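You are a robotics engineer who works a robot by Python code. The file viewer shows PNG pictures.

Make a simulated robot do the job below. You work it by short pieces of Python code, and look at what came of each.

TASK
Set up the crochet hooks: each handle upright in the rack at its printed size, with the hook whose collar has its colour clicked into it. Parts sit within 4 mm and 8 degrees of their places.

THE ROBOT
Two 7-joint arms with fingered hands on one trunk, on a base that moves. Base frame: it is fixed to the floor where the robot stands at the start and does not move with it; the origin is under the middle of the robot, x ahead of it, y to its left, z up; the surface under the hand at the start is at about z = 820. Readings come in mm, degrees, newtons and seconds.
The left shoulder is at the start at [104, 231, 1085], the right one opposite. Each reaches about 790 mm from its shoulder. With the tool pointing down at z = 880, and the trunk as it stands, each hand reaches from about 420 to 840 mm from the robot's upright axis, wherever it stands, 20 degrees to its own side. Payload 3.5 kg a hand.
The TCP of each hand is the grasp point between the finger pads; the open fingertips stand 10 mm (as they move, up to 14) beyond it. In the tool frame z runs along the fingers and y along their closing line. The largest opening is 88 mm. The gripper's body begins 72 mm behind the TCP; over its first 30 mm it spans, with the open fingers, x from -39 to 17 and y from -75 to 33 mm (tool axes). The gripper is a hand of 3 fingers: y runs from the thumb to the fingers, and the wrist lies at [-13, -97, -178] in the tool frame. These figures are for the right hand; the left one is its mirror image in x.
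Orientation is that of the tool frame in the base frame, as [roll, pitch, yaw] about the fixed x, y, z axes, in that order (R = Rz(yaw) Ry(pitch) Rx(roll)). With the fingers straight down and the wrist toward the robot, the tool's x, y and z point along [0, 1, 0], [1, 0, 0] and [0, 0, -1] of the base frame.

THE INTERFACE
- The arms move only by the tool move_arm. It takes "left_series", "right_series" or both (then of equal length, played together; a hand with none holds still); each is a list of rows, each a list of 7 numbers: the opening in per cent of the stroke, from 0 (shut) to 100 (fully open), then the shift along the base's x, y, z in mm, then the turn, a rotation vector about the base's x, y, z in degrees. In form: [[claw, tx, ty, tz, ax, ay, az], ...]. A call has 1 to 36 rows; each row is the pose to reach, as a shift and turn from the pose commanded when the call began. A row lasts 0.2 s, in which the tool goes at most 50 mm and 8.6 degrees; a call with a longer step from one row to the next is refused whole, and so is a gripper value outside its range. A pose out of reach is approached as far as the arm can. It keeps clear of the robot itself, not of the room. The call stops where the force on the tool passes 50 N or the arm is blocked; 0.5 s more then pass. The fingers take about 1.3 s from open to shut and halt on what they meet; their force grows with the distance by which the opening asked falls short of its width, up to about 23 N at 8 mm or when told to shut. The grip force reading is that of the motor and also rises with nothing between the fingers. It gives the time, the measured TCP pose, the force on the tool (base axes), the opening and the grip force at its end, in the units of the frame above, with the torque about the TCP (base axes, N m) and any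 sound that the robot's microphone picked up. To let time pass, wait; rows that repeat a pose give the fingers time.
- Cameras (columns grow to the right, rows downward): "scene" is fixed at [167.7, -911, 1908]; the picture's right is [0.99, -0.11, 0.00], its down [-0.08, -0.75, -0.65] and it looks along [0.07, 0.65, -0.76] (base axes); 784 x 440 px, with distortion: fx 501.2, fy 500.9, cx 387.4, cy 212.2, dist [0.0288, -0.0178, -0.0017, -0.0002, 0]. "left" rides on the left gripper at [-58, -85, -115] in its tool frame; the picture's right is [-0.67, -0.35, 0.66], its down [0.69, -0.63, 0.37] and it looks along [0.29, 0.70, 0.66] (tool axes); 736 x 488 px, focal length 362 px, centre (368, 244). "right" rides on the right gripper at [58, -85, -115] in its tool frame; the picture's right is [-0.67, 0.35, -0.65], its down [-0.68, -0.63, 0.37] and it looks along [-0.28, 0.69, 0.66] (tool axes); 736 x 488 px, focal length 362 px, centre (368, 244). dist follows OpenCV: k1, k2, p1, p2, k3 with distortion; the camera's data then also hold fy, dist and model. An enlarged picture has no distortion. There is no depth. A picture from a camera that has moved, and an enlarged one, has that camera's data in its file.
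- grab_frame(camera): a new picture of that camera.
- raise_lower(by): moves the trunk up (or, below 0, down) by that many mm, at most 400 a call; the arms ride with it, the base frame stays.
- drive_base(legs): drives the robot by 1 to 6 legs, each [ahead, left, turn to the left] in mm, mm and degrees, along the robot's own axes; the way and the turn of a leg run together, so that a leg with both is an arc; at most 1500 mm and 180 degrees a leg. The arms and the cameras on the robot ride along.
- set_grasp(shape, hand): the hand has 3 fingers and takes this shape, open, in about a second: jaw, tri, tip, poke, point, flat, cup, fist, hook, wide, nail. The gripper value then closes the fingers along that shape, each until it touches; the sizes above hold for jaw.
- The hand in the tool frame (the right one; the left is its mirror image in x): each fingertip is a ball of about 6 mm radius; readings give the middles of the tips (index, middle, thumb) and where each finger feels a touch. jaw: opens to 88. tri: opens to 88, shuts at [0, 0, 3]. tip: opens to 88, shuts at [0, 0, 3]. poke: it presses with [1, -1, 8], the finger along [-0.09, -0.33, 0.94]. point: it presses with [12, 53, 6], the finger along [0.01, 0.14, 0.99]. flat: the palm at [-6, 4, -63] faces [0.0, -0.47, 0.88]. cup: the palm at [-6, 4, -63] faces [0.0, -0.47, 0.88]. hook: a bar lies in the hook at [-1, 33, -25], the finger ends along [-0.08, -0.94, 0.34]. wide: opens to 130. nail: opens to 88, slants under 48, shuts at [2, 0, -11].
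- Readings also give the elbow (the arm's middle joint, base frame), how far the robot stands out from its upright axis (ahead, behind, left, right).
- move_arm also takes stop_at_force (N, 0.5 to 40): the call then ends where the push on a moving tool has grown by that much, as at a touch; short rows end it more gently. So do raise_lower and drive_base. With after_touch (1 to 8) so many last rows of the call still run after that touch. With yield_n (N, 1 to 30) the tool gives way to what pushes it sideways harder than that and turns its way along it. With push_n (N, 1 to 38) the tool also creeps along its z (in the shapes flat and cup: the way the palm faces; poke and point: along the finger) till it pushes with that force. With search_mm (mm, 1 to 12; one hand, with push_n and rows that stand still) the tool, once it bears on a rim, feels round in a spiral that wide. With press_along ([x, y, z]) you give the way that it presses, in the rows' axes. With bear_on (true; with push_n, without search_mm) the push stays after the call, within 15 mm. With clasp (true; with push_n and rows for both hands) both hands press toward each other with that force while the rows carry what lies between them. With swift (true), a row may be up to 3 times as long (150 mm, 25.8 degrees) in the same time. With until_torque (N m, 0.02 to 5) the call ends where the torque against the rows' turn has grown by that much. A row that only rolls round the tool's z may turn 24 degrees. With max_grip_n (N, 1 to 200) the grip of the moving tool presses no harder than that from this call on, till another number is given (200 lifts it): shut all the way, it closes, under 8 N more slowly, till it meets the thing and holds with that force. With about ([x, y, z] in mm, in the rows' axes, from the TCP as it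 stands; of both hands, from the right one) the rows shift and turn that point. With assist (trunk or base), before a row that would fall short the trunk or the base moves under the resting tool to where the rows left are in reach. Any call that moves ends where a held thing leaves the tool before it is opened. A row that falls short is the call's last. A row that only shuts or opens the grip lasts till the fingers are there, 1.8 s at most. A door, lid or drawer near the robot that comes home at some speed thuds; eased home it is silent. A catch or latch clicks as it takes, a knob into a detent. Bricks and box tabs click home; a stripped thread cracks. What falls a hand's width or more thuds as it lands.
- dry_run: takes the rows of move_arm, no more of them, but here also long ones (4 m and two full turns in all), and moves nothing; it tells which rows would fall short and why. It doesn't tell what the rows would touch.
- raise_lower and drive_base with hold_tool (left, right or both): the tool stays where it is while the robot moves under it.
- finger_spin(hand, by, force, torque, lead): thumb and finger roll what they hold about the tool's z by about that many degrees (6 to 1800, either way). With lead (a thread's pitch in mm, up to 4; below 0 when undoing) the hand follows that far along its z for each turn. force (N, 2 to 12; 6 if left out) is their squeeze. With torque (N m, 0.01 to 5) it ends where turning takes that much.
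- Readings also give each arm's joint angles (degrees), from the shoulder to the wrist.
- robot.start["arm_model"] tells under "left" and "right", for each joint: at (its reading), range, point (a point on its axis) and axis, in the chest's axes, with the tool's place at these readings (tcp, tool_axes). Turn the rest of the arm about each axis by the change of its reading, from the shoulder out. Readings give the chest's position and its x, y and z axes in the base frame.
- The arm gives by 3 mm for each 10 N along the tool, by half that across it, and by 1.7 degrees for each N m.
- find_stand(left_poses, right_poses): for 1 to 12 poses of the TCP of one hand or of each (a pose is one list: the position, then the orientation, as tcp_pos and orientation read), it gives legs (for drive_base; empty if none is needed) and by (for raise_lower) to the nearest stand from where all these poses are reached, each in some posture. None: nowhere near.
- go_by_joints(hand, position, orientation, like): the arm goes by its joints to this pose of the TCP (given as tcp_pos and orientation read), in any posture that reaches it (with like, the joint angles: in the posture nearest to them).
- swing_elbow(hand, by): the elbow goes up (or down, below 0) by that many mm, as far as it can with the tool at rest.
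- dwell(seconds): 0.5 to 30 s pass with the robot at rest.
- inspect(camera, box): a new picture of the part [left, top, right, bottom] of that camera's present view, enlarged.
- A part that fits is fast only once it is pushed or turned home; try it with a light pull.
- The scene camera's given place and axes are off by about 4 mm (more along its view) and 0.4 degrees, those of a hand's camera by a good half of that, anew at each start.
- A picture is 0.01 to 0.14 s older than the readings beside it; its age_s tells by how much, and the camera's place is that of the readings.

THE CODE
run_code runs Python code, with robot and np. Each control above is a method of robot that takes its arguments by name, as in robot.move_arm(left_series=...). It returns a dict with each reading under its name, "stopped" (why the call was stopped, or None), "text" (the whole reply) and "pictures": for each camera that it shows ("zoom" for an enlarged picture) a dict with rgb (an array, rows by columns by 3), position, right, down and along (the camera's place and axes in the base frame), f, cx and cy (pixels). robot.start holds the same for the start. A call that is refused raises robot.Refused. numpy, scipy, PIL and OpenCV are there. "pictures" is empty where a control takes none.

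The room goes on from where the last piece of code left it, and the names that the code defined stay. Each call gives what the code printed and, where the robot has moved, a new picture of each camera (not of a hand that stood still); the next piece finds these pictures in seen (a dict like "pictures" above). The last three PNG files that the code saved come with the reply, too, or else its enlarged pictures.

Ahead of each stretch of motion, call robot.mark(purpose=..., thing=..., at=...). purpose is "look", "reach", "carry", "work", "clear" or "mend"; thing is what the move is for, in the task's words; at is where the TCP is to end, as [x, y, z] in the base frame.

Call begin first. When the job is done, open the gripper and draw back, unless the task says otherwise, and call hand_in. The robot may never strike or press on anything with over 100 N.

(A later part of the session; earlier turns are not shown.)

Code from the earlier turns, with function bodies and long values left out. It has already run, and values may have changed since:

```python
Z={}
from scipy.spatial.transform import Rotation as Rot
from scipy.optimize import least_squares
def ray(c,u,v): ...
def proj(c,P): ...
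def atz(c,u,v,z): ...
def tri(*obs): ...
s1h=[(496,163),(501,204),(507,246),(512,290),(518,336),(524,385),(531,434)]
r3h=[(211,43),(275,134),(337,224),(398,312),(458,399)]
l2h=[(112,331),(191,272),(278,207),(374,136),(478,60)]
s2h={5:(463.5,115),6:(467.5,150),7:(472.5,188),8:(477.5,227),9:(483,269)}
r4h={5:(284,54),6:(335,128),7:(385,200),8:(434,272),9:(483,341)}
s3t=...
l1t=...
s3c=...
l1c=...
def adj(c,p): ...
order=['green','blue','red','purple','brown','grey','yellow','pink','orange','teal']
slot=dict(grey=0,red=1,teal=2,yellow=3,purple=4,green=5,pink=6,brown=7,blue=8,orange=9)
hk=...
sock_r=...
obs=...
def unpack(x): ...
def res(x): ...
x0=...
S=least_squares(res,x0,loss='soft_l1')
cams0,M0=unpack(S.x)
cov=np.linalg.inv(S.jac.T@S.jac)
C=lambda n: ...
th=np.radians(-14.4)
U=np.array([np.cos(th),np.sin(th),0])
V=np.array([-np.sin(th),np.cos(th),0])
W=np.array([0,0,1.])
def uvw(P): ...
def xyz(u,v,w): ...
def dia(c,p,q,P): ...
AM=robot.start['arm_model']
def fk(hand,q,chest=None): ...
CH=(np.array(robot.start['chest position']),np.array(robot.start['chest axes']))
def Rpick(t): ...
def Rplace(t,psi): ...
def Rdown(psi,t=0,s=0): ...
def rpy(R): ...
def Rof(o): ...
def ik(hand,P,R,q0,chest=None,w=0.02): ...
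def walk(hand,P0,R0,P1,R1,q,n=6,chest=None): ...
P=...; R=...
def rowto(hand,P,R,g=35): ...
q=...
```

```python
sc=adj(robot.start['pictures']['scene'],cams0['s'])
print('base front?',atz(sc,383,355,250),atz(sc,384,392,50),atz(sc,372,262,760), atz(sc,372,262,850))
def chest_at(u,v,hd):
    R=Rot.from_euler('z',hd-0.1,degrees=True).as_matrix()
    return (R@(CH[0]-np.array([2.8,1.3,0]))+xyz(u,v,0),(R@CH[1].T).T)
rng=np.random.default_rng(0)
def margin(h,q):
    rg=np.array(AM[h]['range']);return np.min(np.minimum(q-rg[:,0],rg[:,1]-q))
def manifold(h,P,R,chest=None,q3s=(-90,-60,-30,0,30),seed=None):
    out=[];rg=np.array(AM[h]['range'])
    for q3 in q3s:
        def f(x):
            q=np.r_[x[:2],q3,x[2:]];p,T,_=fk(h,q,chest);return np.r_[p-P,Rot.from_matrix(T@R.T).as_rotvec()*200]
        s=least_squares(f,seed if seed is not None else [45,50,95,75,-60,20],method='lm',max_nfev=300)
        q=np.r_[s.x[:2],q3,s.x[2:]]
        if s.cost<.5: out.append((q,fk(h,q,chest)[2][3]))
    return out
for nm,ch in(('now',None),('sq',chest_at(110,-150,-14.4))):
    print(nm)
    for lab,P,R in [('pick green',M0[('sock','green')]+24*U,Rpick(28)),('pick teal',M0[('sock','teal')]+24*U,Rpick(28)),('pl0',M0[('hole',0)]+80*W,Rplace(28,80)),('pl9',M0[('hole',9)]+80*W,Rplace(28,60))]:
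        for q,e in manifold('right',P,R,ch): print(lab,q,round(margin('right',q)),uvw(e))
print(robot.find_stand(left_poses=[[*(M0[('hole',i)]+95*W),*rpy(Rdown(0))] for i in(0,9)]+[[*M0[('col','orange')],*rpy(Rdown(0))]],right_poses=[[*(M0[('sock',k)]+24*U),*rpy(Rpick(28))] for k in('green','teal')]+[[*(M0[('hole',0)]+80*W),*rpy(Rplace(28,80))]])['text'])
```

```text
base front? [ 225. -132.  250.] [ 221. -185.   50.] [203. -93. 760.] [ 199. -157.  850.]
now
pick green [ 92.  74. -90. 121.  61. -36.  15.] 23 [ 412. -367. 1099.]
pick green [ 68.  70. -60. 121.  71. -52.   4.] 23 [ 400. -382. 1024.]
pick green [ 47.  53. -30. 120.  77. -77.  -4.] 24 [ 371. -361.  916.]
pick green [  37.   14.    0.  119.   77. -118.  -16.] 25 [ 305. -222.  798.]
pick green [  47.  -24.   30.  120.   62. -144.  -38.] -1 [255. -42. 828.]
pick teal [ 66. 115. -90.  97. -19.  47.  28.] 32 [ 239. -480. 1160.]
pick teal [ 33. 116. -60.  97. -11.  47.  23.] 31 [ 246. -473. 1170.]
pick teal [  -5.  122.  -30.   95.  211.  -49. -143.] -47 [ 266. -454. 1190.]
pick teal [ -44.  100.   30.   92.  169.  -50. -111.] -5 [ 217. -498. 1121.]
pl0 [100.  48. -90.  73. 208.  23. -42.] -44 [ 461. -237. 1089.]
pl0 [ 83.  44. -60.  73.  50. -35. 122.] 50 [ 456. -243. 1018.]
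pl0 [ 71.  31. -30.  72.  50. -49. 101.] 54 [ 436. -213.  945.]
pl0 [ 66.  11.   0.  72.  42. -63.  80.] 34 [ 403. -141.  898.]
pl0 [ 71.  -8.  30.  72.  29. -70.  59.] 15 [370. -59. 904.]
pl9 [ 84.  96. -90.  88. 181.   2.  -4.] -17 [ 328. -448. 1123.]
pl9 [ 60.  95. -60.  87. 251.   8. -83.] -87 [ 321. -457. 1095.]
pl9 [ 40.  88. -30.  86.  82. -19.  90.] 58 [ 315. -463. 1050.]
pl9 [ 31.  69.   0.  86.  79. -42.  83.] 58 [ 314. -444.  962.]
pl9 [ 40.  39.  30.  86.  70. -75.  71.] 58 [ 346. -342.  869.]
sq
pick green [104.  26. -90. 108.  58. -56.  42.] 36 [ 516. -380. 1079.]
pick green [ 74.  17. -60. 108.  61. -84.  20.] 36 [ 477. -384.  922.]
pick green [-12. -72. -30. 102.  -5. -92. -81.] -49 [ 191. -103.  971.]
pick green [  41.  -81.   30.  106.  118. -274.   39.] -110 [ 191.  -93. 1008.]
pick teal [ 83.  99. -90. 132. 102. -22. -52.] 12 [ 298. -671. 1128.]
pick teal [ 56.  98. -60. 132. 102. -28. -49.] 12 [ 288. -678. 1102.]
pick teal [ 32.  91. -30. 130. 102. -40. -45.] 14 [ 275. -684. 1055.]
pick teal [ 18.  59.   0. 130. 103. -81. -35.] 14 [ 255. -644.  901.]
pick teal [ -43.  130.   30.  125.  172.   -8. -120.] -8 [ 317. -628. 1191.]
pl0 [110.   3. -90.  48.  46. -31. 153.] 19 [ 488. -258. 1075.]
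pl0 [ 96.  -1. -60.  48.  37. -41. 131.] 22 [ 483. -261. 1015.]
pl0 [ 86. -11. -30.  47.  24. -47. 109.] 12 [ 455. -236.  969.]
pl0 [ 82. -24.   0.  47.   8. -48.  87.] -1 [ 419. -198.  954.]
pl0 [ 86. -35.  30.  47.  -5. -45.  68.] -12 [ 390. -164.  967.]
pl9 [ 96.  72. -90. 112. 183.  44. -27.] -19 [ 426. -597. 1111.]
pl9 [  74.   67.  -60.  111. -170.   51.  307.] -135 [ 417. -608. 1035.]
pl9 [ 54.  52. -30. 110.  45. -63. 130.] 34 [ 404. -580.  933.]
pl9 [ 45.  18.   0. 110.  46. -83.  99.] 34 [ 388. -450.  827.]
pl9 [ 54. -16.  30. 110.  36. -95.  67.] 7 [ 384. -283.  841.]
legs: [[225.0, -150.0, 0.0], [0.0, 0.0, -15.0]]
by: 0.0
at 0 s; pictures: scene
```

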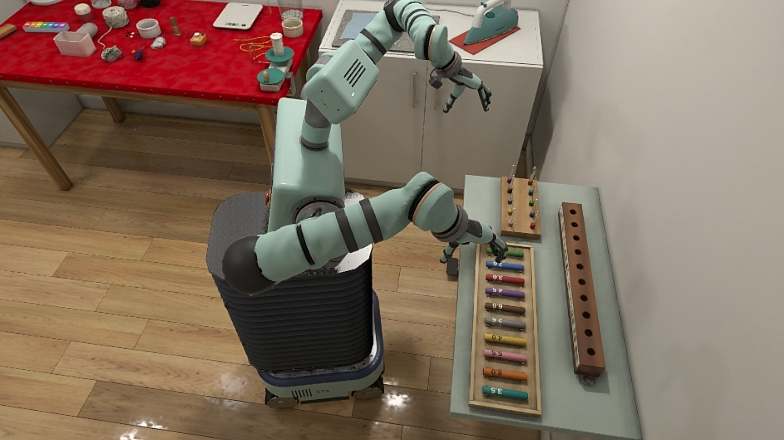

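```python
from scipy.interpolate import CubicSpline
ST={'last':robot.start}
CMD={h:(np.array(robot.start[h+'_tcp_pos']),Rof(robot.start[h+'_orientation'])) for h in('left','right')}
GR={'left':100.,'right':100.}
def pose(h,r=None):
    r=r or ST['last'];return np.array(r[h+'_tcp_pos']),Rof(r[h+'_orientation'])
def sync(h): CMD[h]=pose(h)
def show(r,h):
    P,R=pose(h,r)
    print('t',r['t'],'stop',r['stopped'],'| uvw',np.round(uvw(P),1),'F',r[h+'_force'],'T',r[h+'_wrist_torque'],'w',r[h+'_grip_width'],'gf',r[h+'_grasp_force'],'q',r[h+'_joint angles'],'elb',np.round(uvw(np.array(r[h+'_elbow']))))
    ex=[l for l in r['text'].split('\n') if not l.startswith(('left_','right_','t:','trunk','robot x','stands','chest','at '))]
    if ex: print('   ',ex)
def rows_from(h,path):
    P0,R0=CMD[h]
    return [[float(g),*map(float,P-P0),*map(float,Rot.from_matrix(R@R0.T).as_rotvec(degrees=True))] for P,R,g in path]
def go(h,path,quiet=False,**kw):
    r=robot.move_arm(**{h+'_series':rows_from(h,path)},**kw);ST['last']=r
    GR[h]=path[-1][2]
    if r['stopped'] or 'push_n' in kw: sync(h)
    else: CMD[h]=(path[-1][0],path[-1][1])
    if not quiet: show(r,h)
    return r
def slerp(R0,R1,s): return Rot.from_rotvec(Rot.from_matrix(R1@R0.T).as_rotvec()*s).as_matrix()@R0
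def sstep(s,a=0,b=1):
    s=np.clip((s-a)/(b-a),0,1);return s*s*(3-2*s)
def bez(pts,s):
    pts=[np.array(p,float) for p in pts]
    while len(pts)>1: pts=[a+(b-a)*s for a,b in zip(pts,pts[1:])]
    return pts[0]
def timed(fn,vmax=42,wmax=7.8,e0=0.35,e1=0.3,ramp=2.5,nmin=2):
    # fn(s)->(P,R,g); resampled with eased ends
    ss=np.linspace(0,1,301);X=[fn(s) for s in ss]
    d=np.array([max(np.linalg.norm(b[0]-a[0])/vmax,np.degrees(Rot.from_matrix(b[1]@a[1].T).magnitude())/wmax,1e-6) for a,b in zip(X,X[1:])])
    L=np.r_[0,np.cumsum(d)];n=nmin
    while True:
        k=np.arange(n);w=np.minimum(1,np.minimum(e0+(1-e0)*k/ramp,e1+(1-e1)*(n-1-k)/ramp))
        if w.sum()>=L[-1]: break
        n+=1
    t=np.cumsum(w)/w.sum()*L[-1]
    return [fn(s) for s in np.interp(t,L,ss)]
def line(h,P,R=None,g=None,**kw):
    P0,R0=CMD[h];R=R0 if R is None else R;g0=GR[h];g=g0 if g is None else g
    return timed(lambda s:(P0+(P-P0)*s,slerp(R0,R,s),g),**kw)
TILT=28
def grasp_pt(k,M=None): return (M or M0)[('sock',k)]+24*U
Rp=Rpick(TILT);Ppre=grasp_pt('grey')-75*Rp[:,2]
for q,e in manifold('right',Ppre,Rp,q3s=(-45,-30,-15,0)): print(q,uvw(e))
qg=manifold('right',Ppre,Rp,q3s=(-15,))[0][0];q0=np.array(robot.start['right_joint angles'])
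for s in np.linspace(0,1,9):
    p,T,pts=fk('right',q0+(qg-q0)*s);print(uvw(p),uvw(pts[3]),T[:,2]*100)
```

```text
[ 40. 121. -45. 128. 147. -23. -82.] [ 234. -464. 1198.]
[  21.  127.  -30.  127.  171.  -19. -105.] [ 241. -443. 1226.]
Traceback (most recent call last):
  File "code10", line 49, in <module>
    qg=manifold('right',Ppre,Rp,q3s=(-15,))[0][0];q0=np.array(robot.start['right_joint angles'])
       ~~~~~~~~~~~~~~~~~~~~~~~~~~~~~~~~~~~~^^^
IndexError: list index out of range
at 0 s; pictures: none, as the robot has not moved
```

```python
def ik_e(h,P,R,ez,seed,chest=None):
    def f(q):
        p,T,pts=fk(h,q,chest);return np.r_[p-P,Rot.from_matrix(T@R.T).as_rotvec()*200,.1*(pts[3][2]-ez)]
    s=least_squares(f,seed,method='lm');return s.x,s.cost
seed=np.array([40,60,-15,120,90,-70,-30.])
for ez in(900,950,1000,1050,1100):
    q,c=ik_e('right',Ppre,Rp,ez,seed);print(ez,q,round(c,2),round(margin('right',q)),uvw(fk('right',q)[2][3]))
qg,_=ik_e('right',Ppre,Rp,980,seed);q0=np.array(robot.start['right_joint angles'])
for s in np.linspace(0,1,9):
    p,T,pts=fk('right',q0+(qg-q0)*s);print(uvw(p),uvw(pts[3]),T[:,2]*100)
```

```text
900 [  13.   57.   25.  127.  115. -100.  -25.] 0.0 17 [ 245. -449.  900.]
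950 [  7.  68.  23. 126. 114. -84. -31.] 0.0 18 [ 233. -480.  950.]
1000 [ -0.  78.  22. 126. 114. -70. -36.] 0.0 18 [ 226. -497. 1000.]
1050 [ -8.  87.  24. 125. 116. -57. -42.] 0.0 19 [ 222. -503. 1050.]
1100 [ 154.  126. -148.  127.  116.  -46.  -52.] 0.0 -1 [ 217. -493. 1100.]
[ 452. -282. 1160.] [ 104. -425. 1264.] [   0.   -0. -100.]
[ 473. -260. 1118.] [ 155. -437. 1257.] [ -6. -13. -99.]
[ 487. -239. 1077.] [ 200. -448. 1238.] [ -6. -21. -98.]
[ 497. -221. 1039.] [ 236. -458. 1207.] [ -1. -26. -97.]
[ 503. -207. 1004.] [ 262. -468. 1167.] [  7. -25. -96.]
[ 507. -197.  973.] [ 274. -477. 1121.] [ 16. -22. -96.]
[ 510. -195.  946.] [ 273. -485. 1072.] [ 26. -17. -95.]
[ 513. -202.  922.] [ 257. -490. 1024.] [ 36. -13. -92.]
[ 514. -221.  900.] [ 228. -491.  980.] [ 45. -12. -88.]
at 0 s; pictures: none, as the robot has not moved
```

```python
np.set_printoptions(precision=1)
Ppre=grasp_pt('grey')-60*Rp[:,2]+30*W
qg,_=ik_e('right',Ppre,Rp,980,seed)
robot.mark(purpose='reach',thing='grey 2.5 handle',at=[float(a) for a in grasp_pt('grey')])
r=robot.go_by_joints(hand='right',position=[float(a) for a in Ppre],orientation=[float(a) for a in rpy(Rp)],like=[float(a) for a in qg]);ST['last']=r
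print(r['text']);print(Ppre,rpy(Rp));CMD['right']=(Ppre,Rp)
```

```text
t: 2.9
left_tcp_pos: [461.5, 77.7, 1136.9]
left_orientation: [-179.9, -0.1, 90.0]
left_force: [0.2, 1.5, 0.5]
left_wrist_torque: [-0.01, 0.01, 0.0]
left_grip_width: 87.9
left_grasp_force: 0.1
left_shape: jaw
left_fingertips: [[-5.1, 48.8, 2.3], [8.9, 50.9, 3.1], [-0.1, -49.9, 1.1]]
left_joint angles: [128.7, 61.1, -65.9, 113.0, 131.8, -120.2, 121.9]
left_elbow: [320.2, 366.2, 1242.5]
right_tcp_pos: [449.5, -343.8, 918.1]
right_orientation: [179.8, 28.0, 165.5]
right_force: [-0.9, -0.4, 0.0]
right_wrist_torque: [-0.03, -0.02, 0.02]
right_grip_width: 87.6
right_grasp_force: 0.0
right_shape: jaw
right_fingertips: [[4.6, 49.0, 2.7], [-8.7, 49.6, 3.1], [0.7, -49.2, 1.1]]
right_joint angles: [4.6, 75.3, 23.4, 124.8, 116.6, -76.7, -33.0]
right_elbow: [106.0, -532.2, 988.2]
trunk travel left (down, up): [-150.0, 305.0]
robot x, y, heading: [2.8, 1.3, 0.1]
stands out: [525.0, 234.0, 427.0, 607.0]
chest position: [45.2, -0.7, 1068.7]
chest axes: [[0.9702, 0.0002, -0.2425], [0.0, 1.0, 0.0011], [0.2425, -0.001, 0.9702]]
[ 449.4 -343.3  917.1] [-180.    28.   165.6]
at 3 s; pictures: scene, right
```

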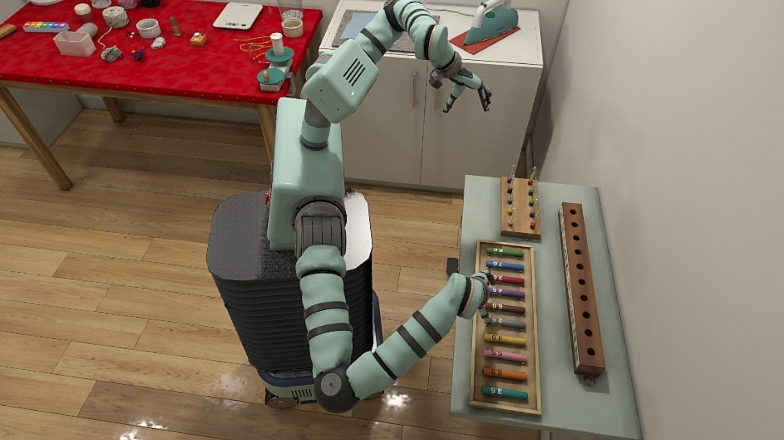

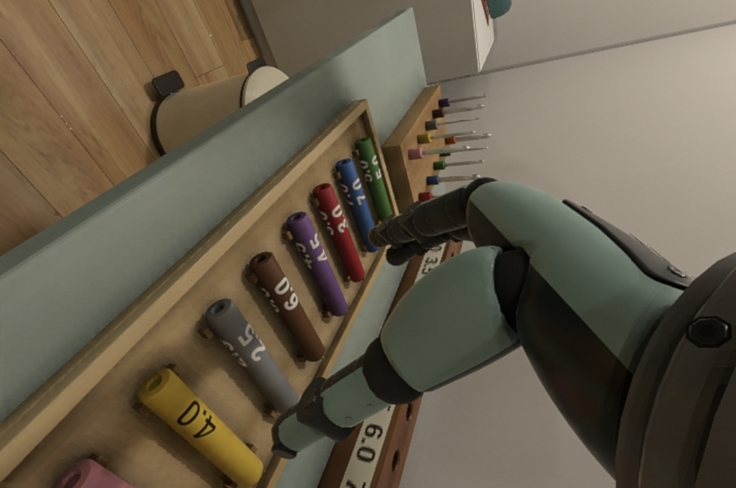

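```python
Z['r6']=robot.inspect(camera='right',box=[120,240,340,410])['pictures']['zoom']
Z['r7']=robot.inspect(camera='right',box=[280,85,500,240])['pictures']['zoom']
Z['r8']=robot.inspect(camera='right',box=[250,200,450,470])['pictures']['zoom']
P1,R1=pose('right')
R00=Rof(robot.start['right_orientation'])
def adjh(c,p,Rnow,R0):
    Q=Rnow@R0.T
    return adj(c,np.r_[Q@p[:3],Q@p[3:]])
for n in('r6','r7'):
    c=adjh(Z[n],cams0['r'],R1,R00)
    for k in order: print(n,k,proj(c,M0[('sock',k)])[0],proj(Z[n],M0[('sock',k)])[0])
c=adjh(Z['r7'],cams0['r'],R1,R00)
for k in hk: print(k,proj(c,M0[('tip',k)])[0],proj(c,M0[('col',k)])[0])
print(proj(Z['r8'],P1+np.array(r['right_fingertips'])@R1.T))
print((Z['r8']['position']-P1)@R1,(robot.start['pictures']['right']['position']-np.array(robot.start['right_tcp_pos']))@R00)
```

```text
r6 green [ 748.2 -288.5] [ 743.1 -293.9]
r6 blue [ 694.5 -224.5] [ 689.6 -229.3]
r6 red [ 633.4 -155. ] [ 628.6 -159.2]
r6 purple [559.4 -70.4] [554.9 -74. ]
r6 brown [459.8  47. ] [455.8  44.1]
r6 grey [335.6 186.5] [332.4 184.2]
r6 yellow [155.7 400. ] [154.1 398.2]
r6 pink [-84.3 671.3] [-83.2 669.5]
r6 orange [-492.3 1147.7] [-484.8 1143.6]
r6 teal [-1224.5  1984.5] [-1200.3  1970.3]
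r7 green [281.3 171.6] [275.7 165.7]
r7 blue [222.4 241.8] [217.  236.5]
r7 red [155.4 318. ] [150.1 313.4]
r7 purple [ 74.2 410.8] [ 69.2 406.8]
r7 brown [-35.  539.5] [-39.4 536.3]
r7 grey [-171.3  692.5] [-174.8  690. ]
r7 yellow [-368.5  926.7] [-370.3  924.8]
r7 pink [-631.8 1224.3] [-630.7 1222.3]
r7 orange [-1079.3  1746.8] [-1071.1  1742.3]
r7 teal [-1882.3  2664.6] [-1855.8  2649. ]
purple [674.7  35.6] [556.9  56.2]
brown [663.1  68.5] [539.1  88.8]
grey [650.1 105.6] [519.2 125.3]
yellow [635.2 147.8] [496.7 166.5]
pink [618.2 196.1] [471.1 213.4]
orange [686.4 160.5] [574.9 174.7]
teal [676.2 198.3] [559.2 211.6]
green [664.8 240.6] [541.7 252.7]
blue [652.  288.3] [522.1 298.8]
red [637.4 342.4] [500.  350.7]
[[422.1  65.2]
 [451.9  95.9]
 [266.  409.7]]
[  59.1  -85.4 -114.9] [  59.2  -84.1 -115.7]
at 3 s; pictures: 023_zoom.png, 024_zoom.png, 025_zoom.png
```

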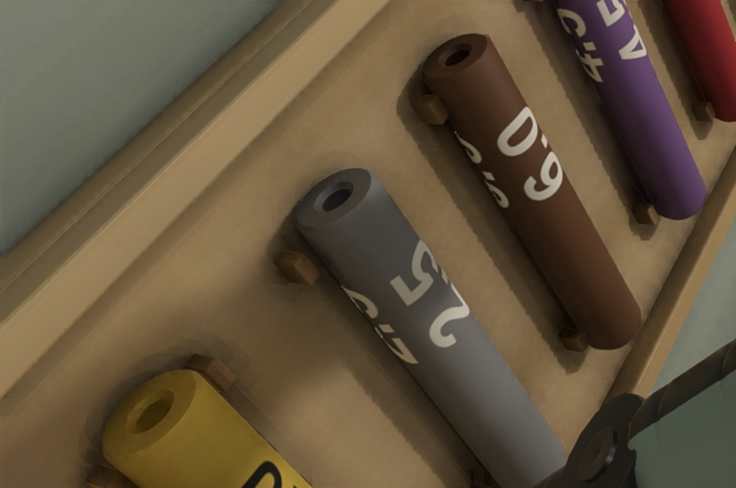

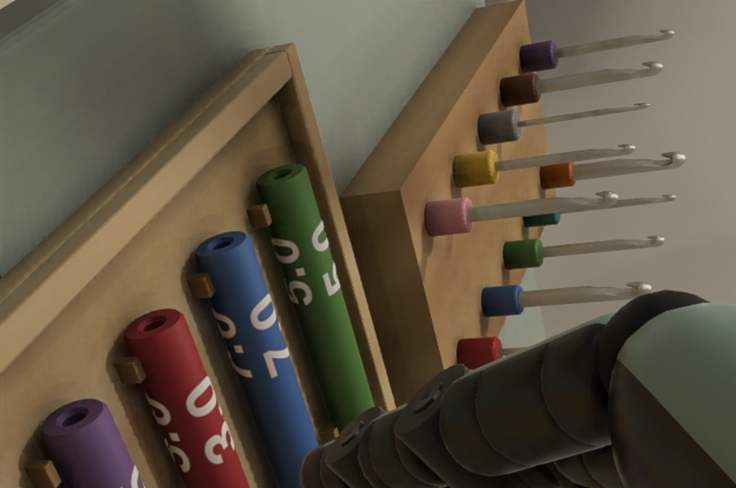

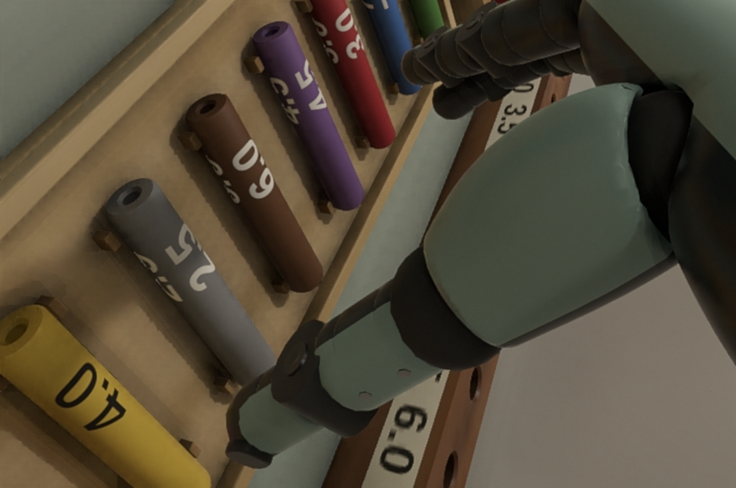

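```python
def adjc(c,p,e=None):
    B=np.stack([c['right'],c['down'],c['along']],1)
    q=np.r_[B@p[:3],B@p[3:]]
    if e is not None: q=q+e
    return adj(c,q)
def vkey(c): return tuple(np.round(c['position'],1))
obs+=[('r6',('sock','grey'),(335,197)),('r6',('sock','brown'),(457,55)),('r6',('sock','yellow'),(153,413))]
for k,p in dict(green=(283,174),blue=(223,243),red=(154,323),purple=(74,416)).items(): obs.append(('r7',('sock',k),p))
for k,p in dict(purple=(554,54),brown=(537,88),grey=(517,125),yellow=(495,167),pink=(469,214),orange=(573,173),green=(540,252),blue=(520,299)).items(): obs.append(('r7',('col',k),p))
obs+=[('r7',('free',1),(400,191)),('r7',('free',2),(339,197))]
obs=[o for o in obs if o[1][0]!='tip']
XB=S.x.copy();XB[:18]=0
def bundle(verbose=True):
    global XB,CAM,M,VE
    views=sorted({(n[0],vkey(Z[n])) for n,_,_ in obs if n[0]!='s'});vi={v:i for i,v in enumerate(views)};n0=72
    names=sorted({n for n,_,_ in obs});by={n:[(k,p) for a,k,p in obs if a==n] for n in names}
    def rs(x):
        cams,m=unpack(x);r=[]
        for n in names:
            e=None if n[0]=='s' else x[n0+6*vi[(n[0],vkey(Z[n]))]:][:6]
            c=adjc(Z[n],cams[n[0]],e)
            r+=list(((proj(c,[m[k] for k,_ in by[n]])-np.array([p for _,p in by[n]]))/np.array([[2.5 if k[0]=='free' else 1.3] for k,_ in by[n]])).ravel())
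        r+=list(x[0:3]/4)+list(x[3:6]/.3)+list(x[6:9]/2)+list(x[9:12]/.25)+list(x[12:15]/2)+list(x[15:18]/.25)
        r+=[(m[('free',0)][2]-m[('free',1)][2])/.3,(m[('free',2)][2]-m[('free',5)][2])/.5,(m[('free',3)][2]-x[22])/.3,(m[('free',4)][2]-x[22])/.3,x[29]-x[28]-54]
        r+=list((x[n0:].reshape(-1,6)/[.4,.4,.4,.08,.08,.08]).ravel())
        return np.array(r)
    s=least_squares(rs,np.r_[XB[:n0],np.zeros(6*len(views))],loss='soft_l1');XB=s.x;CAM,M=unpack(XB)
    VE={v:XB[n0+6*i:][:6] for v,i in vi.items()}
    if verbose:
        with np.printoptions(precision=2):
            print('rms',np.sqrt(np.mean(s.fun**2)),CAM);print(XB[18:31]);print('sd',np.sqrt(np.diag(np.linalg.inv(s.jac.T@s.jac)))[18:31]);print(np.array(list(VE.values())))
bundle()
for k in order: print(k,uvw(M[('sock',k)]))
print(uvw(M[('hole',0)]),uvw(M[('hole',9)]),M[('free',2)],M[('free',1)])
def cc(n):
    c=Z[n];return adjc(c,CAM[n[0]],VE.get((n[0],vkey(c))))
print('dia',dia(cc('r6'),(368,340),(445,288),M[('sock','grey')]+30*U),dia(cc('r6'),(298,224),(372,172),M[('sock','grey')]),'socket',dia(cc('r6'),(316,209),(354,185),M[('sock','grey')]))
def carry_fn(P0,R0,P1,R1,g,lift=95):
    c1=P0+np.array([0,0,lift+30]);c2=P1+np.array([0,0,45])
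    return lambda s:(bez([P0,c1,c2,P1],s),slerp(R0,R1,sstep(s,0.06,0.9)),g)
G=grasp_pt('grey',M)
path=timed(carry_fn(G,Rp,M[('hole',0)]+85*W,Rplace(TILT,82),0))
print(len(path));print(robot.dry_run(right_series=rows_from('right',[(G,Rp,35)]+path))['text'])
```

```text
rms 0.44658924812883216 {'s': array([-1.54, -2.27,  0.17,  0.37, -0.24,  0.17]), 'r': array([ 0.15, -0.61,  0.75,  0.16,  0.04, -0.36]), 'l': array([ 0.07, -1.78,  0.24,  0.07, -0.1 ,  0.08])}
[760.2  -62.97 -14.28  45.91 870.07 586.86 -70.61 -14.37  59.65  41.75 859.35 913.35 836.49]
sd [1.91 2.07 0.21 0.16 2.12 1.41 1.77 0.22 0.34 0.21 2.08 2.31 2.04]
[[ 0.04 -0.04  0.01  0.01 -0.01 -0.01]
 [-0.02 -0.04  0.03 -0.01 -0.01  0.09]
 [-0.01  0.06 -0.05  0.01 -0.   -0.04]]
green [526.6 -12.  836.5]
blue [526.5 -56.3 836.5]
red [526.2 -97.8 836.5]
purple [ 525.9 -137.8  836.5]
brown [ 526.  -181.8  836.5]
grey [ 525.6 -221.9  836.5]
yellow [ 525.8 -265.8  836.5]
pink [ 525.1 -305.6  836.5]
orange [ 525.4 -349.3  836.5]
teal [ 524.7 -391.4  836.5]
[752.  128.1 870.1] [ 752.8 -285.1  870.1] [561.4 -85.1 819.9] [561.  -85.6 843.6]
dia 16.77747133086591 15.119106285275906 socket 7.505124325970065
20
every row is in reach
right fingertips at the last pose, as now bent (base frame): [[807.0, -78.0, 959.0], [806.0, -83.0, 946.0], [714.0, -43.0, 955.0]]
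at 3 s; pictures: scene
```

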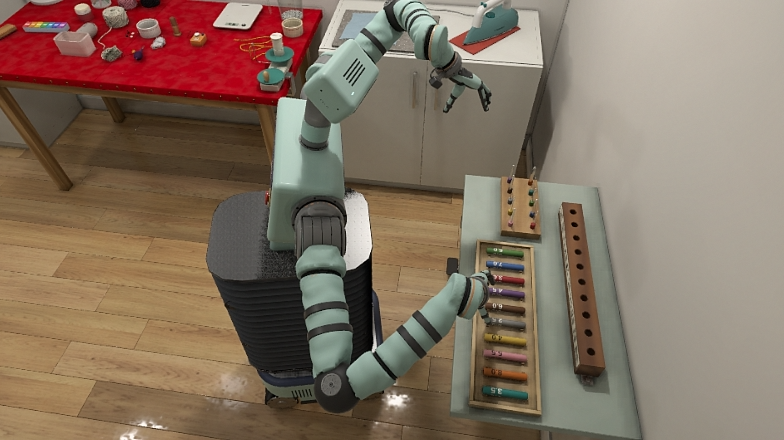

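```python
G=grasp_pt('grey',M)
P0,R0=CMD['right'];P1=G+20*W
path=[(bez([P0,P1+25*W,P1],s),Rp,34) for s in (.12,.3,.52,.74,.92,1)]
r=go('right',path);print(r['right_fingertips'],uvw(P1))
P,R=pose('right');print([uvw(P+R@t) for t in np.array(r['right_fingertips'])])
Z['r9']=robot.inspect(camera='right',box=[200,220,440,440])['pictures']['zoom']
print(proj(cc('r9'),M[('sock','grey')]),proj(cc('r9'),P+np.array(r['right_fingertips'])@R.T))
```

```text
t 4.6 stop None | uvw [ 550.  -221.6  855.5] F [-0.4, 0.2, 0.0] T [-0.01, 0.03, 0.01] w 30.1 gf 0.1 q [9.2, 69.0, 12.9, 118.6, 109.1, -74.0, -40.3] elb [ 243. -478.  950.]
    ["right joints allow a turn about the tool's z of: [160.0, -220.0]"]
[[5.4, 19.6, 2.9], [-9.4, 20.2, 3.6], [-0.2, -19.1, 2.0]] [ 549.6 -221.9  856.5]
[array([ 546.6, -202. ,  850.5]), array([ 560. , -201.4,  856.8]), array([ 551.1, -240.7,  853.7])]
[[289.9 109.7]] [[435.1 122.1]
 [481.6 167.8]
 [373.8 295.3]]
at 5 s; pictures: scene, right, 029_zoom.png
```

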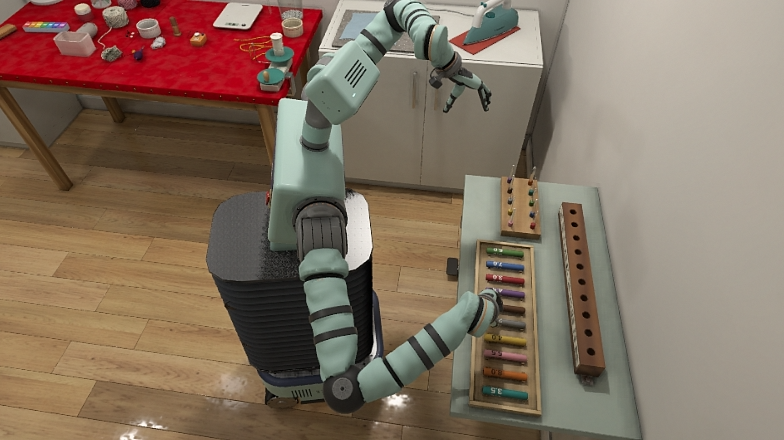

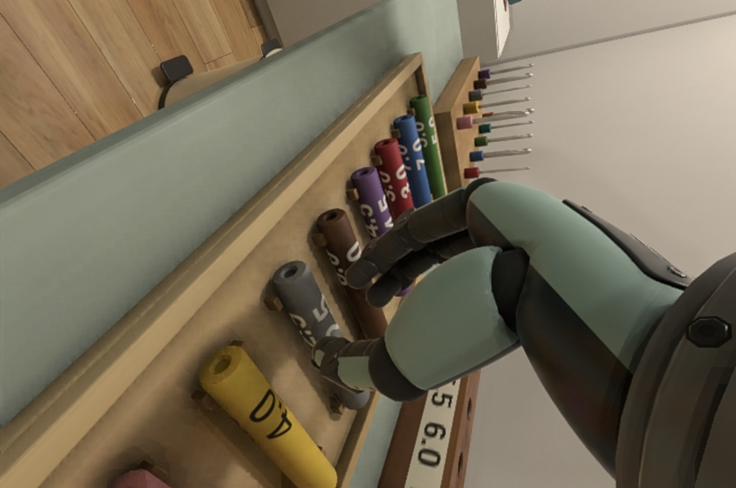

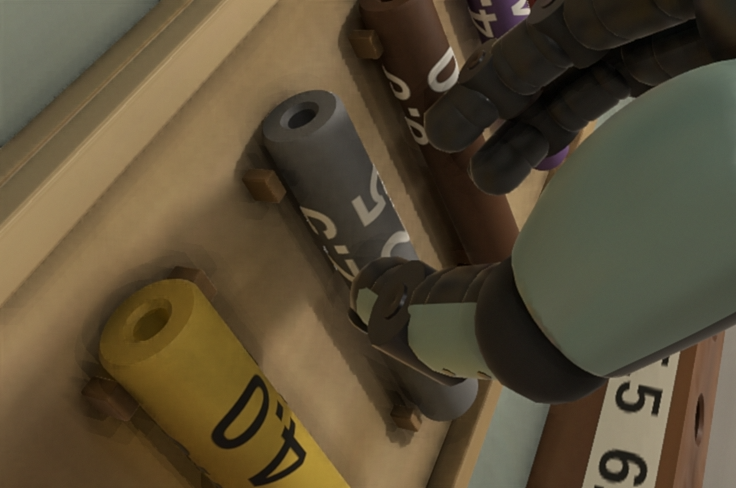

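```python
def camtool(c,r,h):
    P,R=pose(h,r);return (c['position']-P)@R,(np.stack([c['right'],c['down'],c['along']])@R)
with np.printoptions(precision=3):
    print(camtool(Z['r9'],r,'right'));print(camtool(robot.start['pictures']['right'],robot.start,'right'))
    print((Z['r9']['position']-CMD['right'][0])@CMD['right'][1])
Z['r10']=robot.inspect(camera='right',box=[290,240,415,323])['pictures']['zoom']
Z['r11']=robot.inspect(camera='right',box=[400,50,560,190])['pictures']['zoom']
print(proj(cc('r10'),P+np.array(r['right_fingertips'])@R.T), Z['r10']['f'])
for k in hk: print(k,proj(cc('r11'),M[('col',k)])[0])
```

```text
(array([  56.427,  -84.377, -116.464]), array([[-0.67 ,  0.349, -0.655],
       [-0.686, -0.629,  0.365],
       [-0.285,  0.694,  0.661]]))
(array([  59.202,  -84.1  , -115.697]), array([[-0.671,  0.347, -0.655],
       [-0.684, -0.631,  0.366],
       [-0.286,  0.693,  0.661]]))
[  56.577  -84.541 -115.041]
[[354.6 206.2]
 [477.9 327.2]
 [192.2 665.2]] 2126.7
purple [400.   78.9]
brown [387.2 112.3]
grey [372.8 150.1]
yellow [356.2 193.3]
pink [337.1 243.2]
orange [413.2 227.7]
teal [402.  267.5]
green [389.5 312.3]
blue [375.3 362.9]
red [359.1 420.8]
at 5 s; pictures: 031_zoom.png, 032_zoom.png
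```

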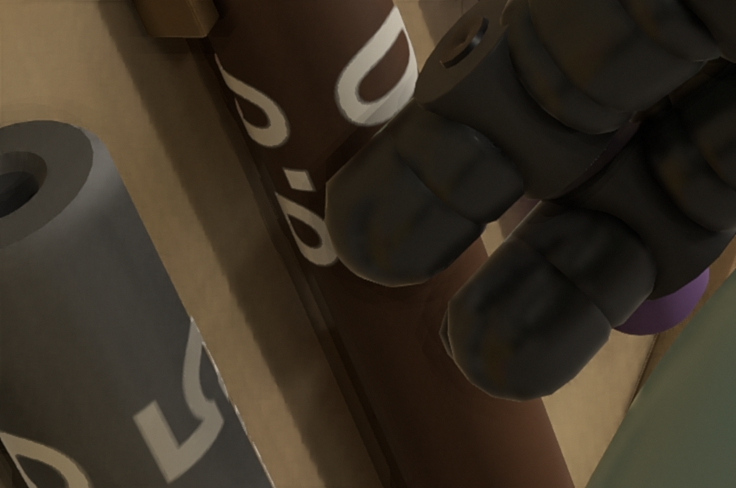

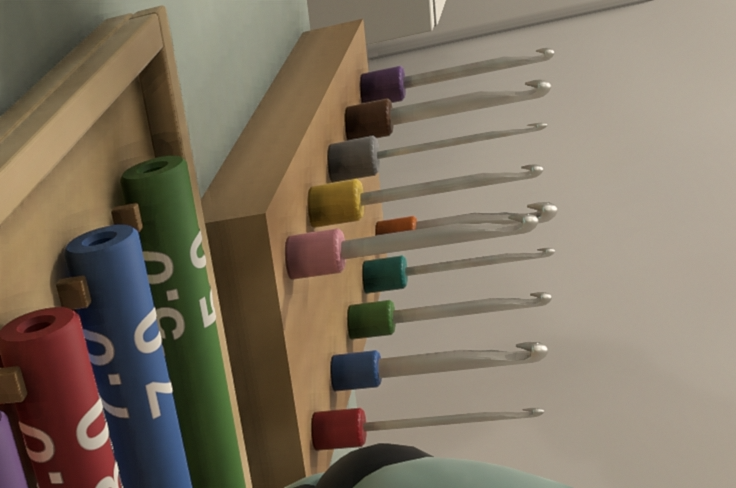

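```python
MNT={'right':np.array([58,-85,-115.]),'left':np.array([-58,-85,-115.])}
def fixcam(c,h,P,R):
    d=dict(c);d['raw']=c.get('raw',c['position']);d['position']=0.85*(P+R@MNT[h])+0.15*d['raw'];d['tool']=(P,R);return d
for n in('r1','r2','r3','r4','r5'): Z[n]=fixcam(Z[n],'right',*pose('right',robot.start))
for n in('l1','l2','l3'): Z[n]=fixcam(Z[n],'left',*pose('left',robot.start))
for n in('r6','r7','r8'): Z[n]=fixcam(Z[n],'right',np.array([449.5,-343.7,917.8]),Rof([179.8,28,165.5]))
for n in('r9','r10','r11'): Z[n]=fixcam(Z[n],'right',0.7*P+0.3*CMD['right'][0],R)
def snap(n,cam,box):
    c=robot.inspect(camera=cam,box=[int(round(b)) for b in box])['pictures']['zoom']
    Z[n]=c if cam=='scene' else fixcam(c,cam,*pose(cam));return Z[n]
obs+=[('r9',('sock','grey'),(301,115)),('r9',('sock','yellow'),(149,325))]
for k,p in dict(green=(153,168),blue=(101,239),red=(40,324)).items(): obs.append(('r11',('sock',k),p))
for k,p in dict(purple=(404,82),brown=(391,117),grey=(377,155),yellow=(361,200),pink=(342,251),teal=(406,271),green=(394,317),blue=(380,368),red=(365,427)).items(): obs.append(('r11',('col',k),p))
obs+=[('r11',('free',1),(266,214))]
ft=np.array(r['right_fingertips'])
FOBS=[('r10',ft[0],(396,218)),('r10',ft[1],(517,331)),('r8',np.array([4.6,49,2.7]),(421,63)),('r8',np.array([-8.7,49.6,3.1]),(452,100))]
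def bundle(verbose=True):
    global XB,CAM,M,VE
    views=sorted({(n[0],vkey(Z[n])) for n,_,_ in obs if n[0]!='s'});vi={v:i for i,v in enumerate(views)};n0=72
    names=sorted({n for n,_,_ in obs});by={n:[(k,p) for a,k,p in obs if a==n] for n in names}
    def rs(x):
        cams,m=unpack(x);r=[]
        for n in names:
            e=None if n[0]=='s' else x[n0+6*vi[(n[0],vkey(Z[n]))]:][:6]
            c=adjc(Z[n],cams[n[0]],e)
            r+=list(((proj(c,[m[k] for k,_ in by[n]])-np.array([p for _,p in by[n]]))/np.array([[2.5 if k[0]=='free' else 1.3] for k,_ in by[n]])).ravel())
        for n,t,p in FOBS:
            Pt,Rt=Z[n]['tool'];r+=list((proj(adjc(Z[n],cams[n[0]]),Pt+Rt@t)[0]-p)/(Z[n]['f']/160*0.6))
        r+=list(x[0:3]/4)+list(x[3:6]/.3)+list(x[6:9]/2)+list(x[9:12]/.25)+list(x[12:15]/2)+list(x[15:18]/.25)
        r+=[(m[('free',0)][2]-m[('free',1)][2])/.3,(m[('free',2)][2]-m[('free',5)][2])/.5,(m[('free',3)][2]-x[22])/.3,(m[('free',4)][2]-x[22])/.3,x[29]-x[28]-54]
        r+=list((x[n0:].reshape(-1,6)/[.5,.5,.5,.1,.1,.1]).ravel())
        return np.array(r)
    s=least_squares(rs,np.r_[XB[:n0],np.zeros(6*len(views))],loss='soft_l1');XB=s.x;CAM,M=unpack(XB)
    VE={v:XB[n0+6*i:][:6] for v,i in vi.items()}
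    if verbose:
        with np.printoptions(precision=2):
            print('rms',np.sqrt(np.mean(s.fun**2)),CAM);print(XB[18:31]);print('sd',np.sqrt(np.diag(np.linalg.inv(s.jac.T@s.jac)))[18:31]);print(np.array(list(VE.values())))
bundle()
for k in order: print(k,uvw(M[('sock',k)]))
print(uvw(M[('hole',0)]),uvw(M[('hole',9)]),M[('free',2)],M[('free',1)])
for n,t,p in FOBS: print(proj(adjc(Z[n],CAM['r']),Z[n]['tool'][0]+Z[n]['tool'][1]@t),p)
```

```text
rms 0.47651854508512065 {'s': array([-2.94, -1.65, -0.99,  0.39, -0.16,  0.17]), 'r': array([-1.07, -0.96,  0.68,  0.17,  0.08, -0.25]), 'l': array([ 0.29, -1.65, -0.09,  0.01, -0.08,  0.09])}
[761.68 -62.53 -14.36  46.01 869.25 587.99 -70.39 -14.29  59.81  41.9  858.48 912.48 834.92]
sd [1.82 1.76 0.21 0.15 1.19 1.37 1.44 0.21 0.29 0.19 1.12 1.5  0.95]
[[ 0.04 -0.07  0.02  0.02 -0.01 -0.01]
 [ 0.19 -0.01  0.08 -0.04 -0.1   0.12]
 [ 0.02 -0.19 -0.4  -0.01 -0.01 -0.06]
 [-0.21  0.28  0.19 -0.    0.04  0.02]]
green [527.4 -11.4 834.9]
blue [527.3 -55.6 834.9]
red [527.1 -97.  834.9]
purple [ 526.6 -137.3  834.9]
brown [ 526.6 -181.4  834.9]
grey [ 526.1 -221.5  834.9]
yellow [ 526.3 -265.8  834.9]
pink [ 525.6 -305.5  834.9]
orange [ 525.8 -349.3  834.9]
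teal [ 525.1 -391.4  834.9]
[753.3 128.9 869.3] [ 753.6 -285.3  869.3] [562.3 -84.8 818.9] [562.  -85.3 842.6]
[[393.9 213.1]] (396, 218)
[[516.1 333.7]] (517, 331)
[[422.1  68.9]] (421, 63)
[[451.9 100. ]] (452, 100)
at 5 s; pictures: none, as the robot has not moved
```

```python
G=grasp_pt('grey',M)
P0,R0=CMD['right']
path=[(np.r_[G[:2],z],Rp,34) for z in (851,846,842,839.5,837.5,836)]
r=go('right',path,stop_at_force=2.5);print(r['text'])
```

```text
t 6.2 stop stopped in row 6 (right hand): the force on the tool changed by as much as was asked; the commanded pose now lies on the row's line, as far along as the tool got | uvw [ 549.7 -222.2  841.3] F [-0.3, 0.7, 1.8] T [0.01, 0.0, -0.02] w 31.1 gf 0.1 q [8.8, 67.1, 11.5, 118.0, 107.1, -73.0, -42.0] elb [ 242. -471.  941.]
    ["right joints allow a turn about the tool's z of: [150.0, -220.0]", "stopped in row 6 (right hand): the force on the tool changed by as much as was asked; the commanded pose now lies on the row's line, as far along as the tool got"]
t: 6.2
left_tcp_pos: [461.7, 77.6, 1136.8]
left_orientation: [-179.9, -0.1, 90.0]
left_force: [-0.1, -0.2, 0.4]
left_wrist_torque: [-0.01, -0.03, 0.01]
left_grip_width: 87.9
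left_grasp_force: 0.1
left_shape: jaw
left_fingertips: [[-5.1, 48.8, 2.3], [8.9, 50.9, 3.1], [-0.1, -49.9, 1.1]]
left_joint angles: [129.5, 61.1, -65.9, 112.7, 132.5, -120.6, 122.0]
left_elbow: [323.1, 364.9, 1243.3]
right_tcp_pos: [477.2, -351.9, 841.3]
right_orientation: [179.6, 27.9, 165.4]
right_force: [-0.3, 0.7, 1.8]
right_wrist_torque: [0.01, 0.0, -0.02]
right_grip_width: 31.1
right_grasp_force: 0.1
right_shape: jaw
right_fingertips: [[5.1, 20.8, 2.7], [-9.2, 20.3, 2.6], [-0.1, -22.2, 2.0]]
right_touch: [[10.0, 22.5, 9.8], -, -]
right_joint angles: [8.8, 67.1, 11.5, 118.0, 107.1, -73.0, -42.0]
right_elbow: [116.9, -516.1, 940.7]
right joints allow a turn about the tool's z of: [150.0, -220.0]
trunk travel left (down, up): [-149.0, 306.0]
robot x, y, heading: [2.8, 1.3, 0.1]
stands out: [525.0, 234.0, 426.0, 593.0]
chest position: [47.2, -2.2, 1064.8]
chest axes: [[0.969, 0.0003, -0.2469], [0.0, 1.0, 0.001], [0.2469, -0.001, 0.969]]
stopped in row 6 (right hand): the force on the tool changed by as much as was asked; the commanded pose now lies on the row's line, as far along as the tool got
at 6 s; pictures: scene, right
```

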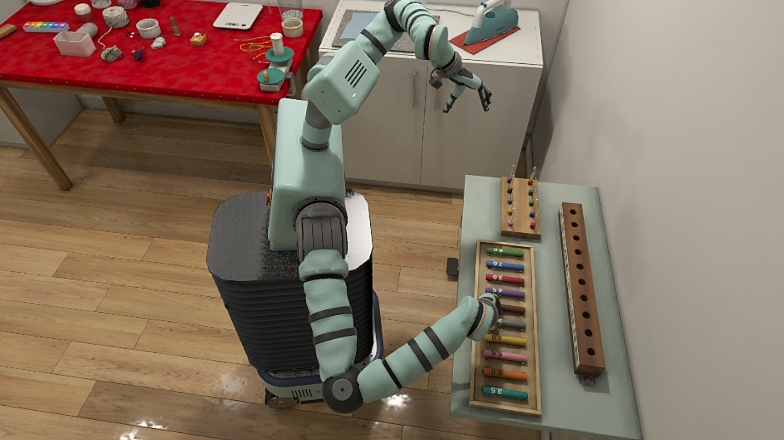

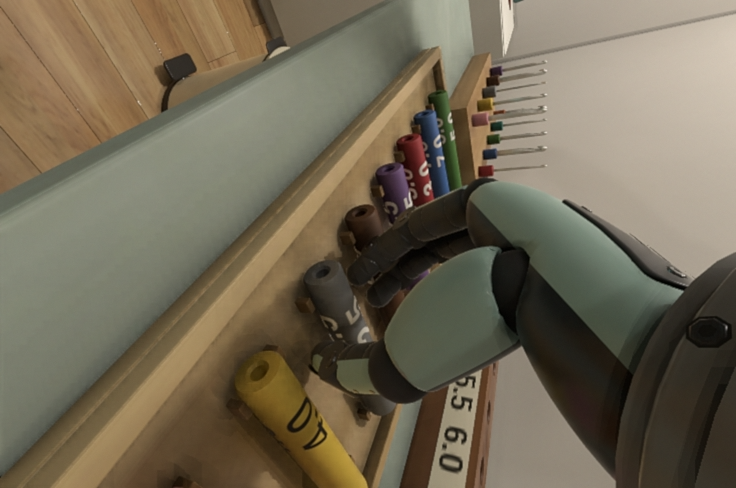

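```python
TILT=15;Rp=Rpick(TILT)
def psi_of(i): return 84-2.5*i
def grasp_pt(k): p=M[('sock',k)]+23*U;p[2]=840.6;return p
CMD['right']=(pose('right')[0]-0.5*W,Rpick(28))
G=grasp_pt('grey')
def dry(h,path):
    t=robot.dry_run(**{h+'_series':rows_from(h,path)})['text'];return t.split('\n')[0]
for k in slot:
    i=slot[k];Gk=grasp_pt(k)
    path=[(G+60*W,Rp,34),(Gk+60*W,Rp,34),(Gk,Rp,34)]+timed(carry_fn(Gk,Rp,M[('hole',i)]+82*W,Rplace(TILT,psi_of(i)),0))+[(M[('hole',i)]+25*W,Rplace(TILT,psi_of(i)),0)]
    print(k,len(path),dry('right',path))
```

```text
grey 24 every row is in reach
red 24 every row is in reach
teal 25 every row is in reach
yellow 25 every row is in reach
purple 25 every row is in reach
green 25 every row is in reach
pink 25 every row is in reach
brown 25 every row is in reach
blue 26 every row is in reach
orange 26 every row is in reach
at 6 s; pictures: scene
```

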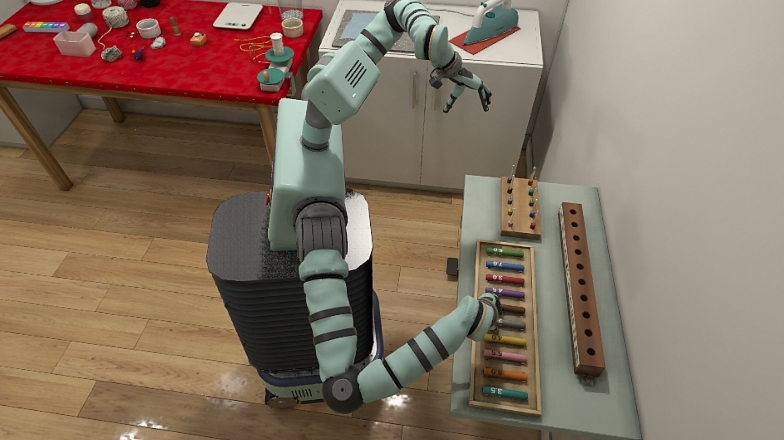

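```python
Gold=M[('sock','grey')]+24*U
CMD['right']=(np.r_[Gold[:2],840.9],Rpick(28))
path=[(G+0.6*W,Rpick(22),32),(G,Rp,28),(G,Rp,0)]
r=go('right',path);print(r['right_fingertips'],r.get('right_touch'))
snap('r12','right',[270,240,420,400]);
```

```text
t 7.9 stop None | uvw [ 549.6 -221.9  840.3] F [-1.1, -0.3, 2.7] T [0.05, -0.01, -0.01] w 14.8 gf 22.6 q [17.7, 73.9, 2.5, 110.1, 120.3, -79.7, -36.2] elb [ 273. -470.  974.]
    ["right joints allow a turn about the tool's z of: [210.0, -210.0]"]
[[4.6, 11.7, 3.1], [-9.8, 12.4, 2.4], [-0.1, -9.8, 0.8]] [[4.8, 8.7, 2.8], [-9.5, 8.0, 4.0], [1.3, -6.1, 3.4]]
at 8 s; pictures: scene, right, 047_zoom.png
```

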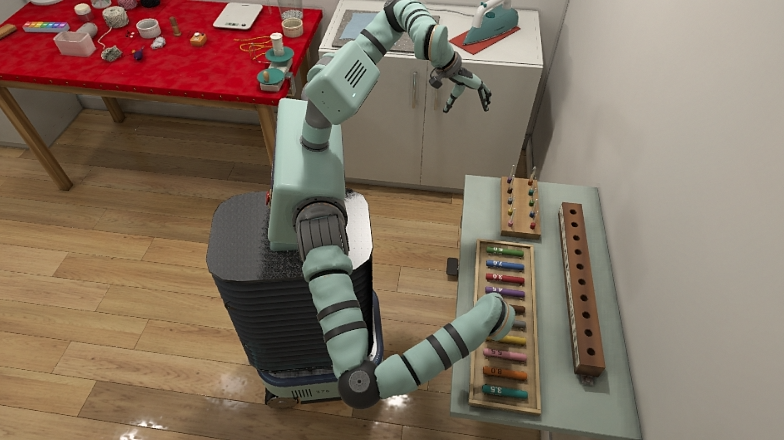

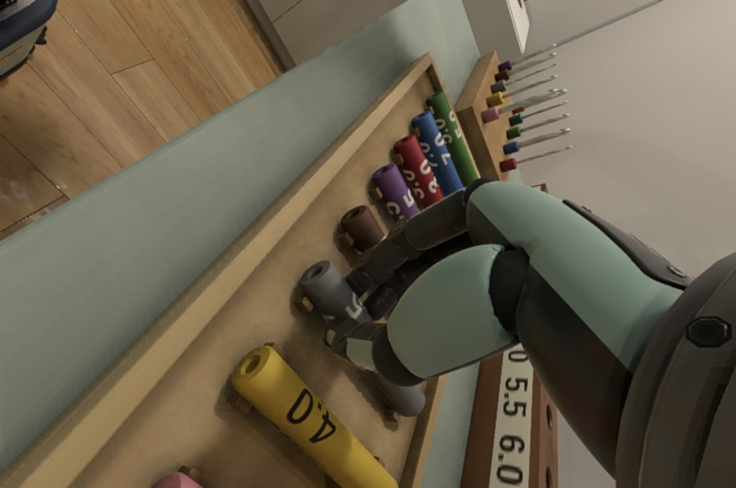

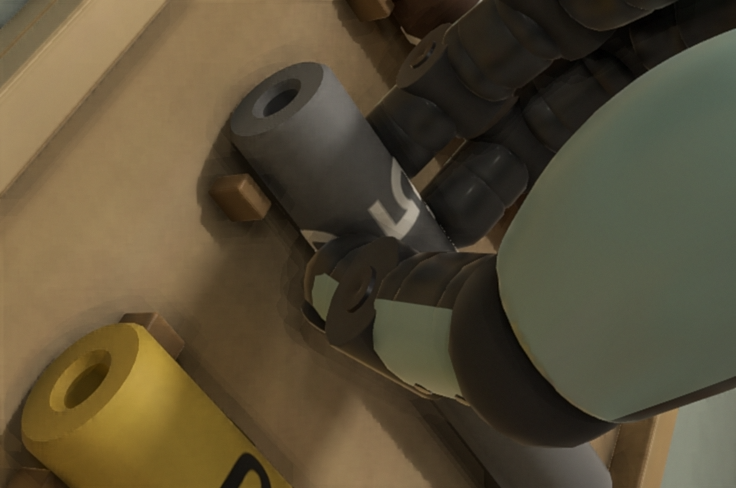

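```python
HL=95.
t_=np.radians(TILT)
A_T=np.array([-np.cos(t_),0,np.sin(t_)])      # handle axis (to the closed end) in the tool
S_T=Rp.T@(-23*U-4.6*W)+np.array([0,1.0,0])    # socket centre in the tool
def place_pose(i,gap,S=None,A=None):
    S=S_T if S is None else S;A=A_T if A is None else A
    R=Rplace(TILT,psi_of(i))
    a=R@A;ax=np.cross(a,-W);R=Rot.from_rotvec(ax/max(np.linalg.norm(ax),1e-9)*np.arccos(np.clip(-a[2],-1,1))).as_matrix()@R
    return M[('hole',i)]+gap*W-R@(S+HL*A),R
P1,R1=place_pose(0,9)
path=timed(carry_fn(*CMD['right'],P1,R1,0))
for P,R,g in path: print(uvw(P),uvw(P+R@(S_T+HL*A_T)),uvw(P+R@[-13,-97,-178]))
print(dry('right',path))
robot.mark(purpose='carry',thing='grey 2.5 handle',at=[float(a) for a in place_pose(0,-40)[0]])
r=go('right',path);print(r['right_fingertips'],r.get('right_touch'))
def around(cam,P,half):
    c=robot.start['pictures']['scene'] if cam=='scene' else dict(robot.start['pictures'][cam])
    if cam!='scene':
        Pt,Rt=pose(cam);R0=Rof(robot.start[cam+'_orientation']);Q=Rt@R0.T
        for k in('right','down','along'): c[k]=Q@c[k]
        c['position']=Pt+Rt@MNT[cam]
    u,v=proj(adjc(c,CAM[cam[0]]),P)[0];Wd,Ht=(784,440) if cam=='scene' else (736,488)
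    hv=half*Ht/Wd;u=np.clip(u,half,Wd-half);v=np.clip(v,hv,Ht-hv)
    return [u-half,v-hv,u+half,v+hv]
Pc=M[('hole',0)]+40*W
snap('r13','right',around('right',Pc,140));snap('l4','left',around('left',Pc,62));snap('s5','scene',around('scene',Pc,66))
P,R=pose('right')
for n in('r13','l4','s5'): print(n,proj(cc(n),[P+R@S_T,P+R@(S_T+HL*A_T),M[('hole',0)],M[('hole',1)]]))
```

```text
[ 550.  -219.9  854.9] [ 622.  -218.9  850.3] [ 516.5 -316.9 1030.2]
[ 555.5 -210.5  877.4] [ 627.5 -210.3  872.1] [ 522.7 -309.1 1051.9]
[ 567.2 -190.5  900.2] [ 638.6 -194.5  890.5] [ 537.8 -298.3 1069.8]
[ 579.1 -170.2  915.1] [ 649.1 -178.8  899.8] [ 552.5 -289.1 1077.7]
[ 590.3 -151.2  925.8] [ 658.1 -163.9  904.7] [ 565.2 -280.6 1080.3]
[ 601.1 -132.8  934.2] [ 666.1 -148.8  907.2] [ 576.1 -272.2 1079.8]
[ 611.7 -114.6  941.2] [ 673.1 -133.3  908.3] [ 585.3 -263.2 1077.1]
[622.3 -96.6 947.1] [ 679.5 -117.2  908.4] [ 593.1 -253.5 1072.9]
[632.8 -78.7 952.2] [ 685.4 -100.3  907.8] [ 599.4 -242.7 1067.4]
[643.3 -60.7 956.6] [690.8 -82.6 906.9] [ 604.5 -230.6 1061. ]
[653.9 -42.7 960.3] [695.9 -64.  905.7] [ 608.5 -217.1 1054. ]
[664.6 -24.5 963.5] [700.8 -44.3 904.4] [ 611.5 -202.  1046.7]
[675.4  -6.  966.1] [705.8 -23.6 903.1] [ 613.7 -185.2 1039.1]
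[686.5  12.9 968.1] [710.9  -1.8 901.8] [ 615.3 -166.4 1031.6]
[697.9  32.4 969.5] [716.4  21.4 900.6] [ 616.7 -145.6 1024.2]
[709.9  52.8 970.1] [722.7  46.1 899.4] [ 618.2 -122.3 1016.9]
[722.9  75.1 969.4] [730.2  73.3 897.7] [ 620.6  -95.8 1009.4]
[736.6  98.5 966.5] [739.6 101.3 894.5] [ 625.   -67.6 1001.5]
[748.2 118.1 959.6] [749.6 122.6 887.6] [633.4 -46.1 993.1]
[751.8 124.4 950.3] [753.3 128.9 878.3] [637.  -39.8 983.8]
every row is in reach
t 11.2 stop stopped in row 15 (right hand): the held thing left the tool; the commanded pose is now the measured one | uvw [675.1  -5.6 967.1] F [-0.3, -0.4, 0.7] T [0.02, 0.01, -0.01] w 0.1 gf 11.6 q [57.5, 58.9, -25.9, 90.6, 106.4, -45.0, 36.0] elb [ 397. -362.  966.]
    ["right joints allow a turn about the tool's z of: [130.0, -90.0]", 'heard: thud', 'stopped in row 15 (right hand): the held thing left the tool; the commanded pose is now the measured one']
[[5.2, 5.5, 4.5], [-9.3, 4.4, 3.6], [-0.6, -4.2, 1.9]] None
r13 [[394.3 264.3]
 [654.1 614.4]
 [371.6 348.5]
 [463.7 408.3]]
l4 [[1072.5 -296.4]
 [1222.2 -157. ]
 [ 443.9  352. ]
 [ 625.9  217.6]]
s5 [[253.1 294.3]
 [305.9 482.7]
 [368.1 278.9]
 [377.9 355.4]]
at 11 s; pictures: scene, right, 051_zoom.png, 052_zoom.png, 053_zoom.png
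```

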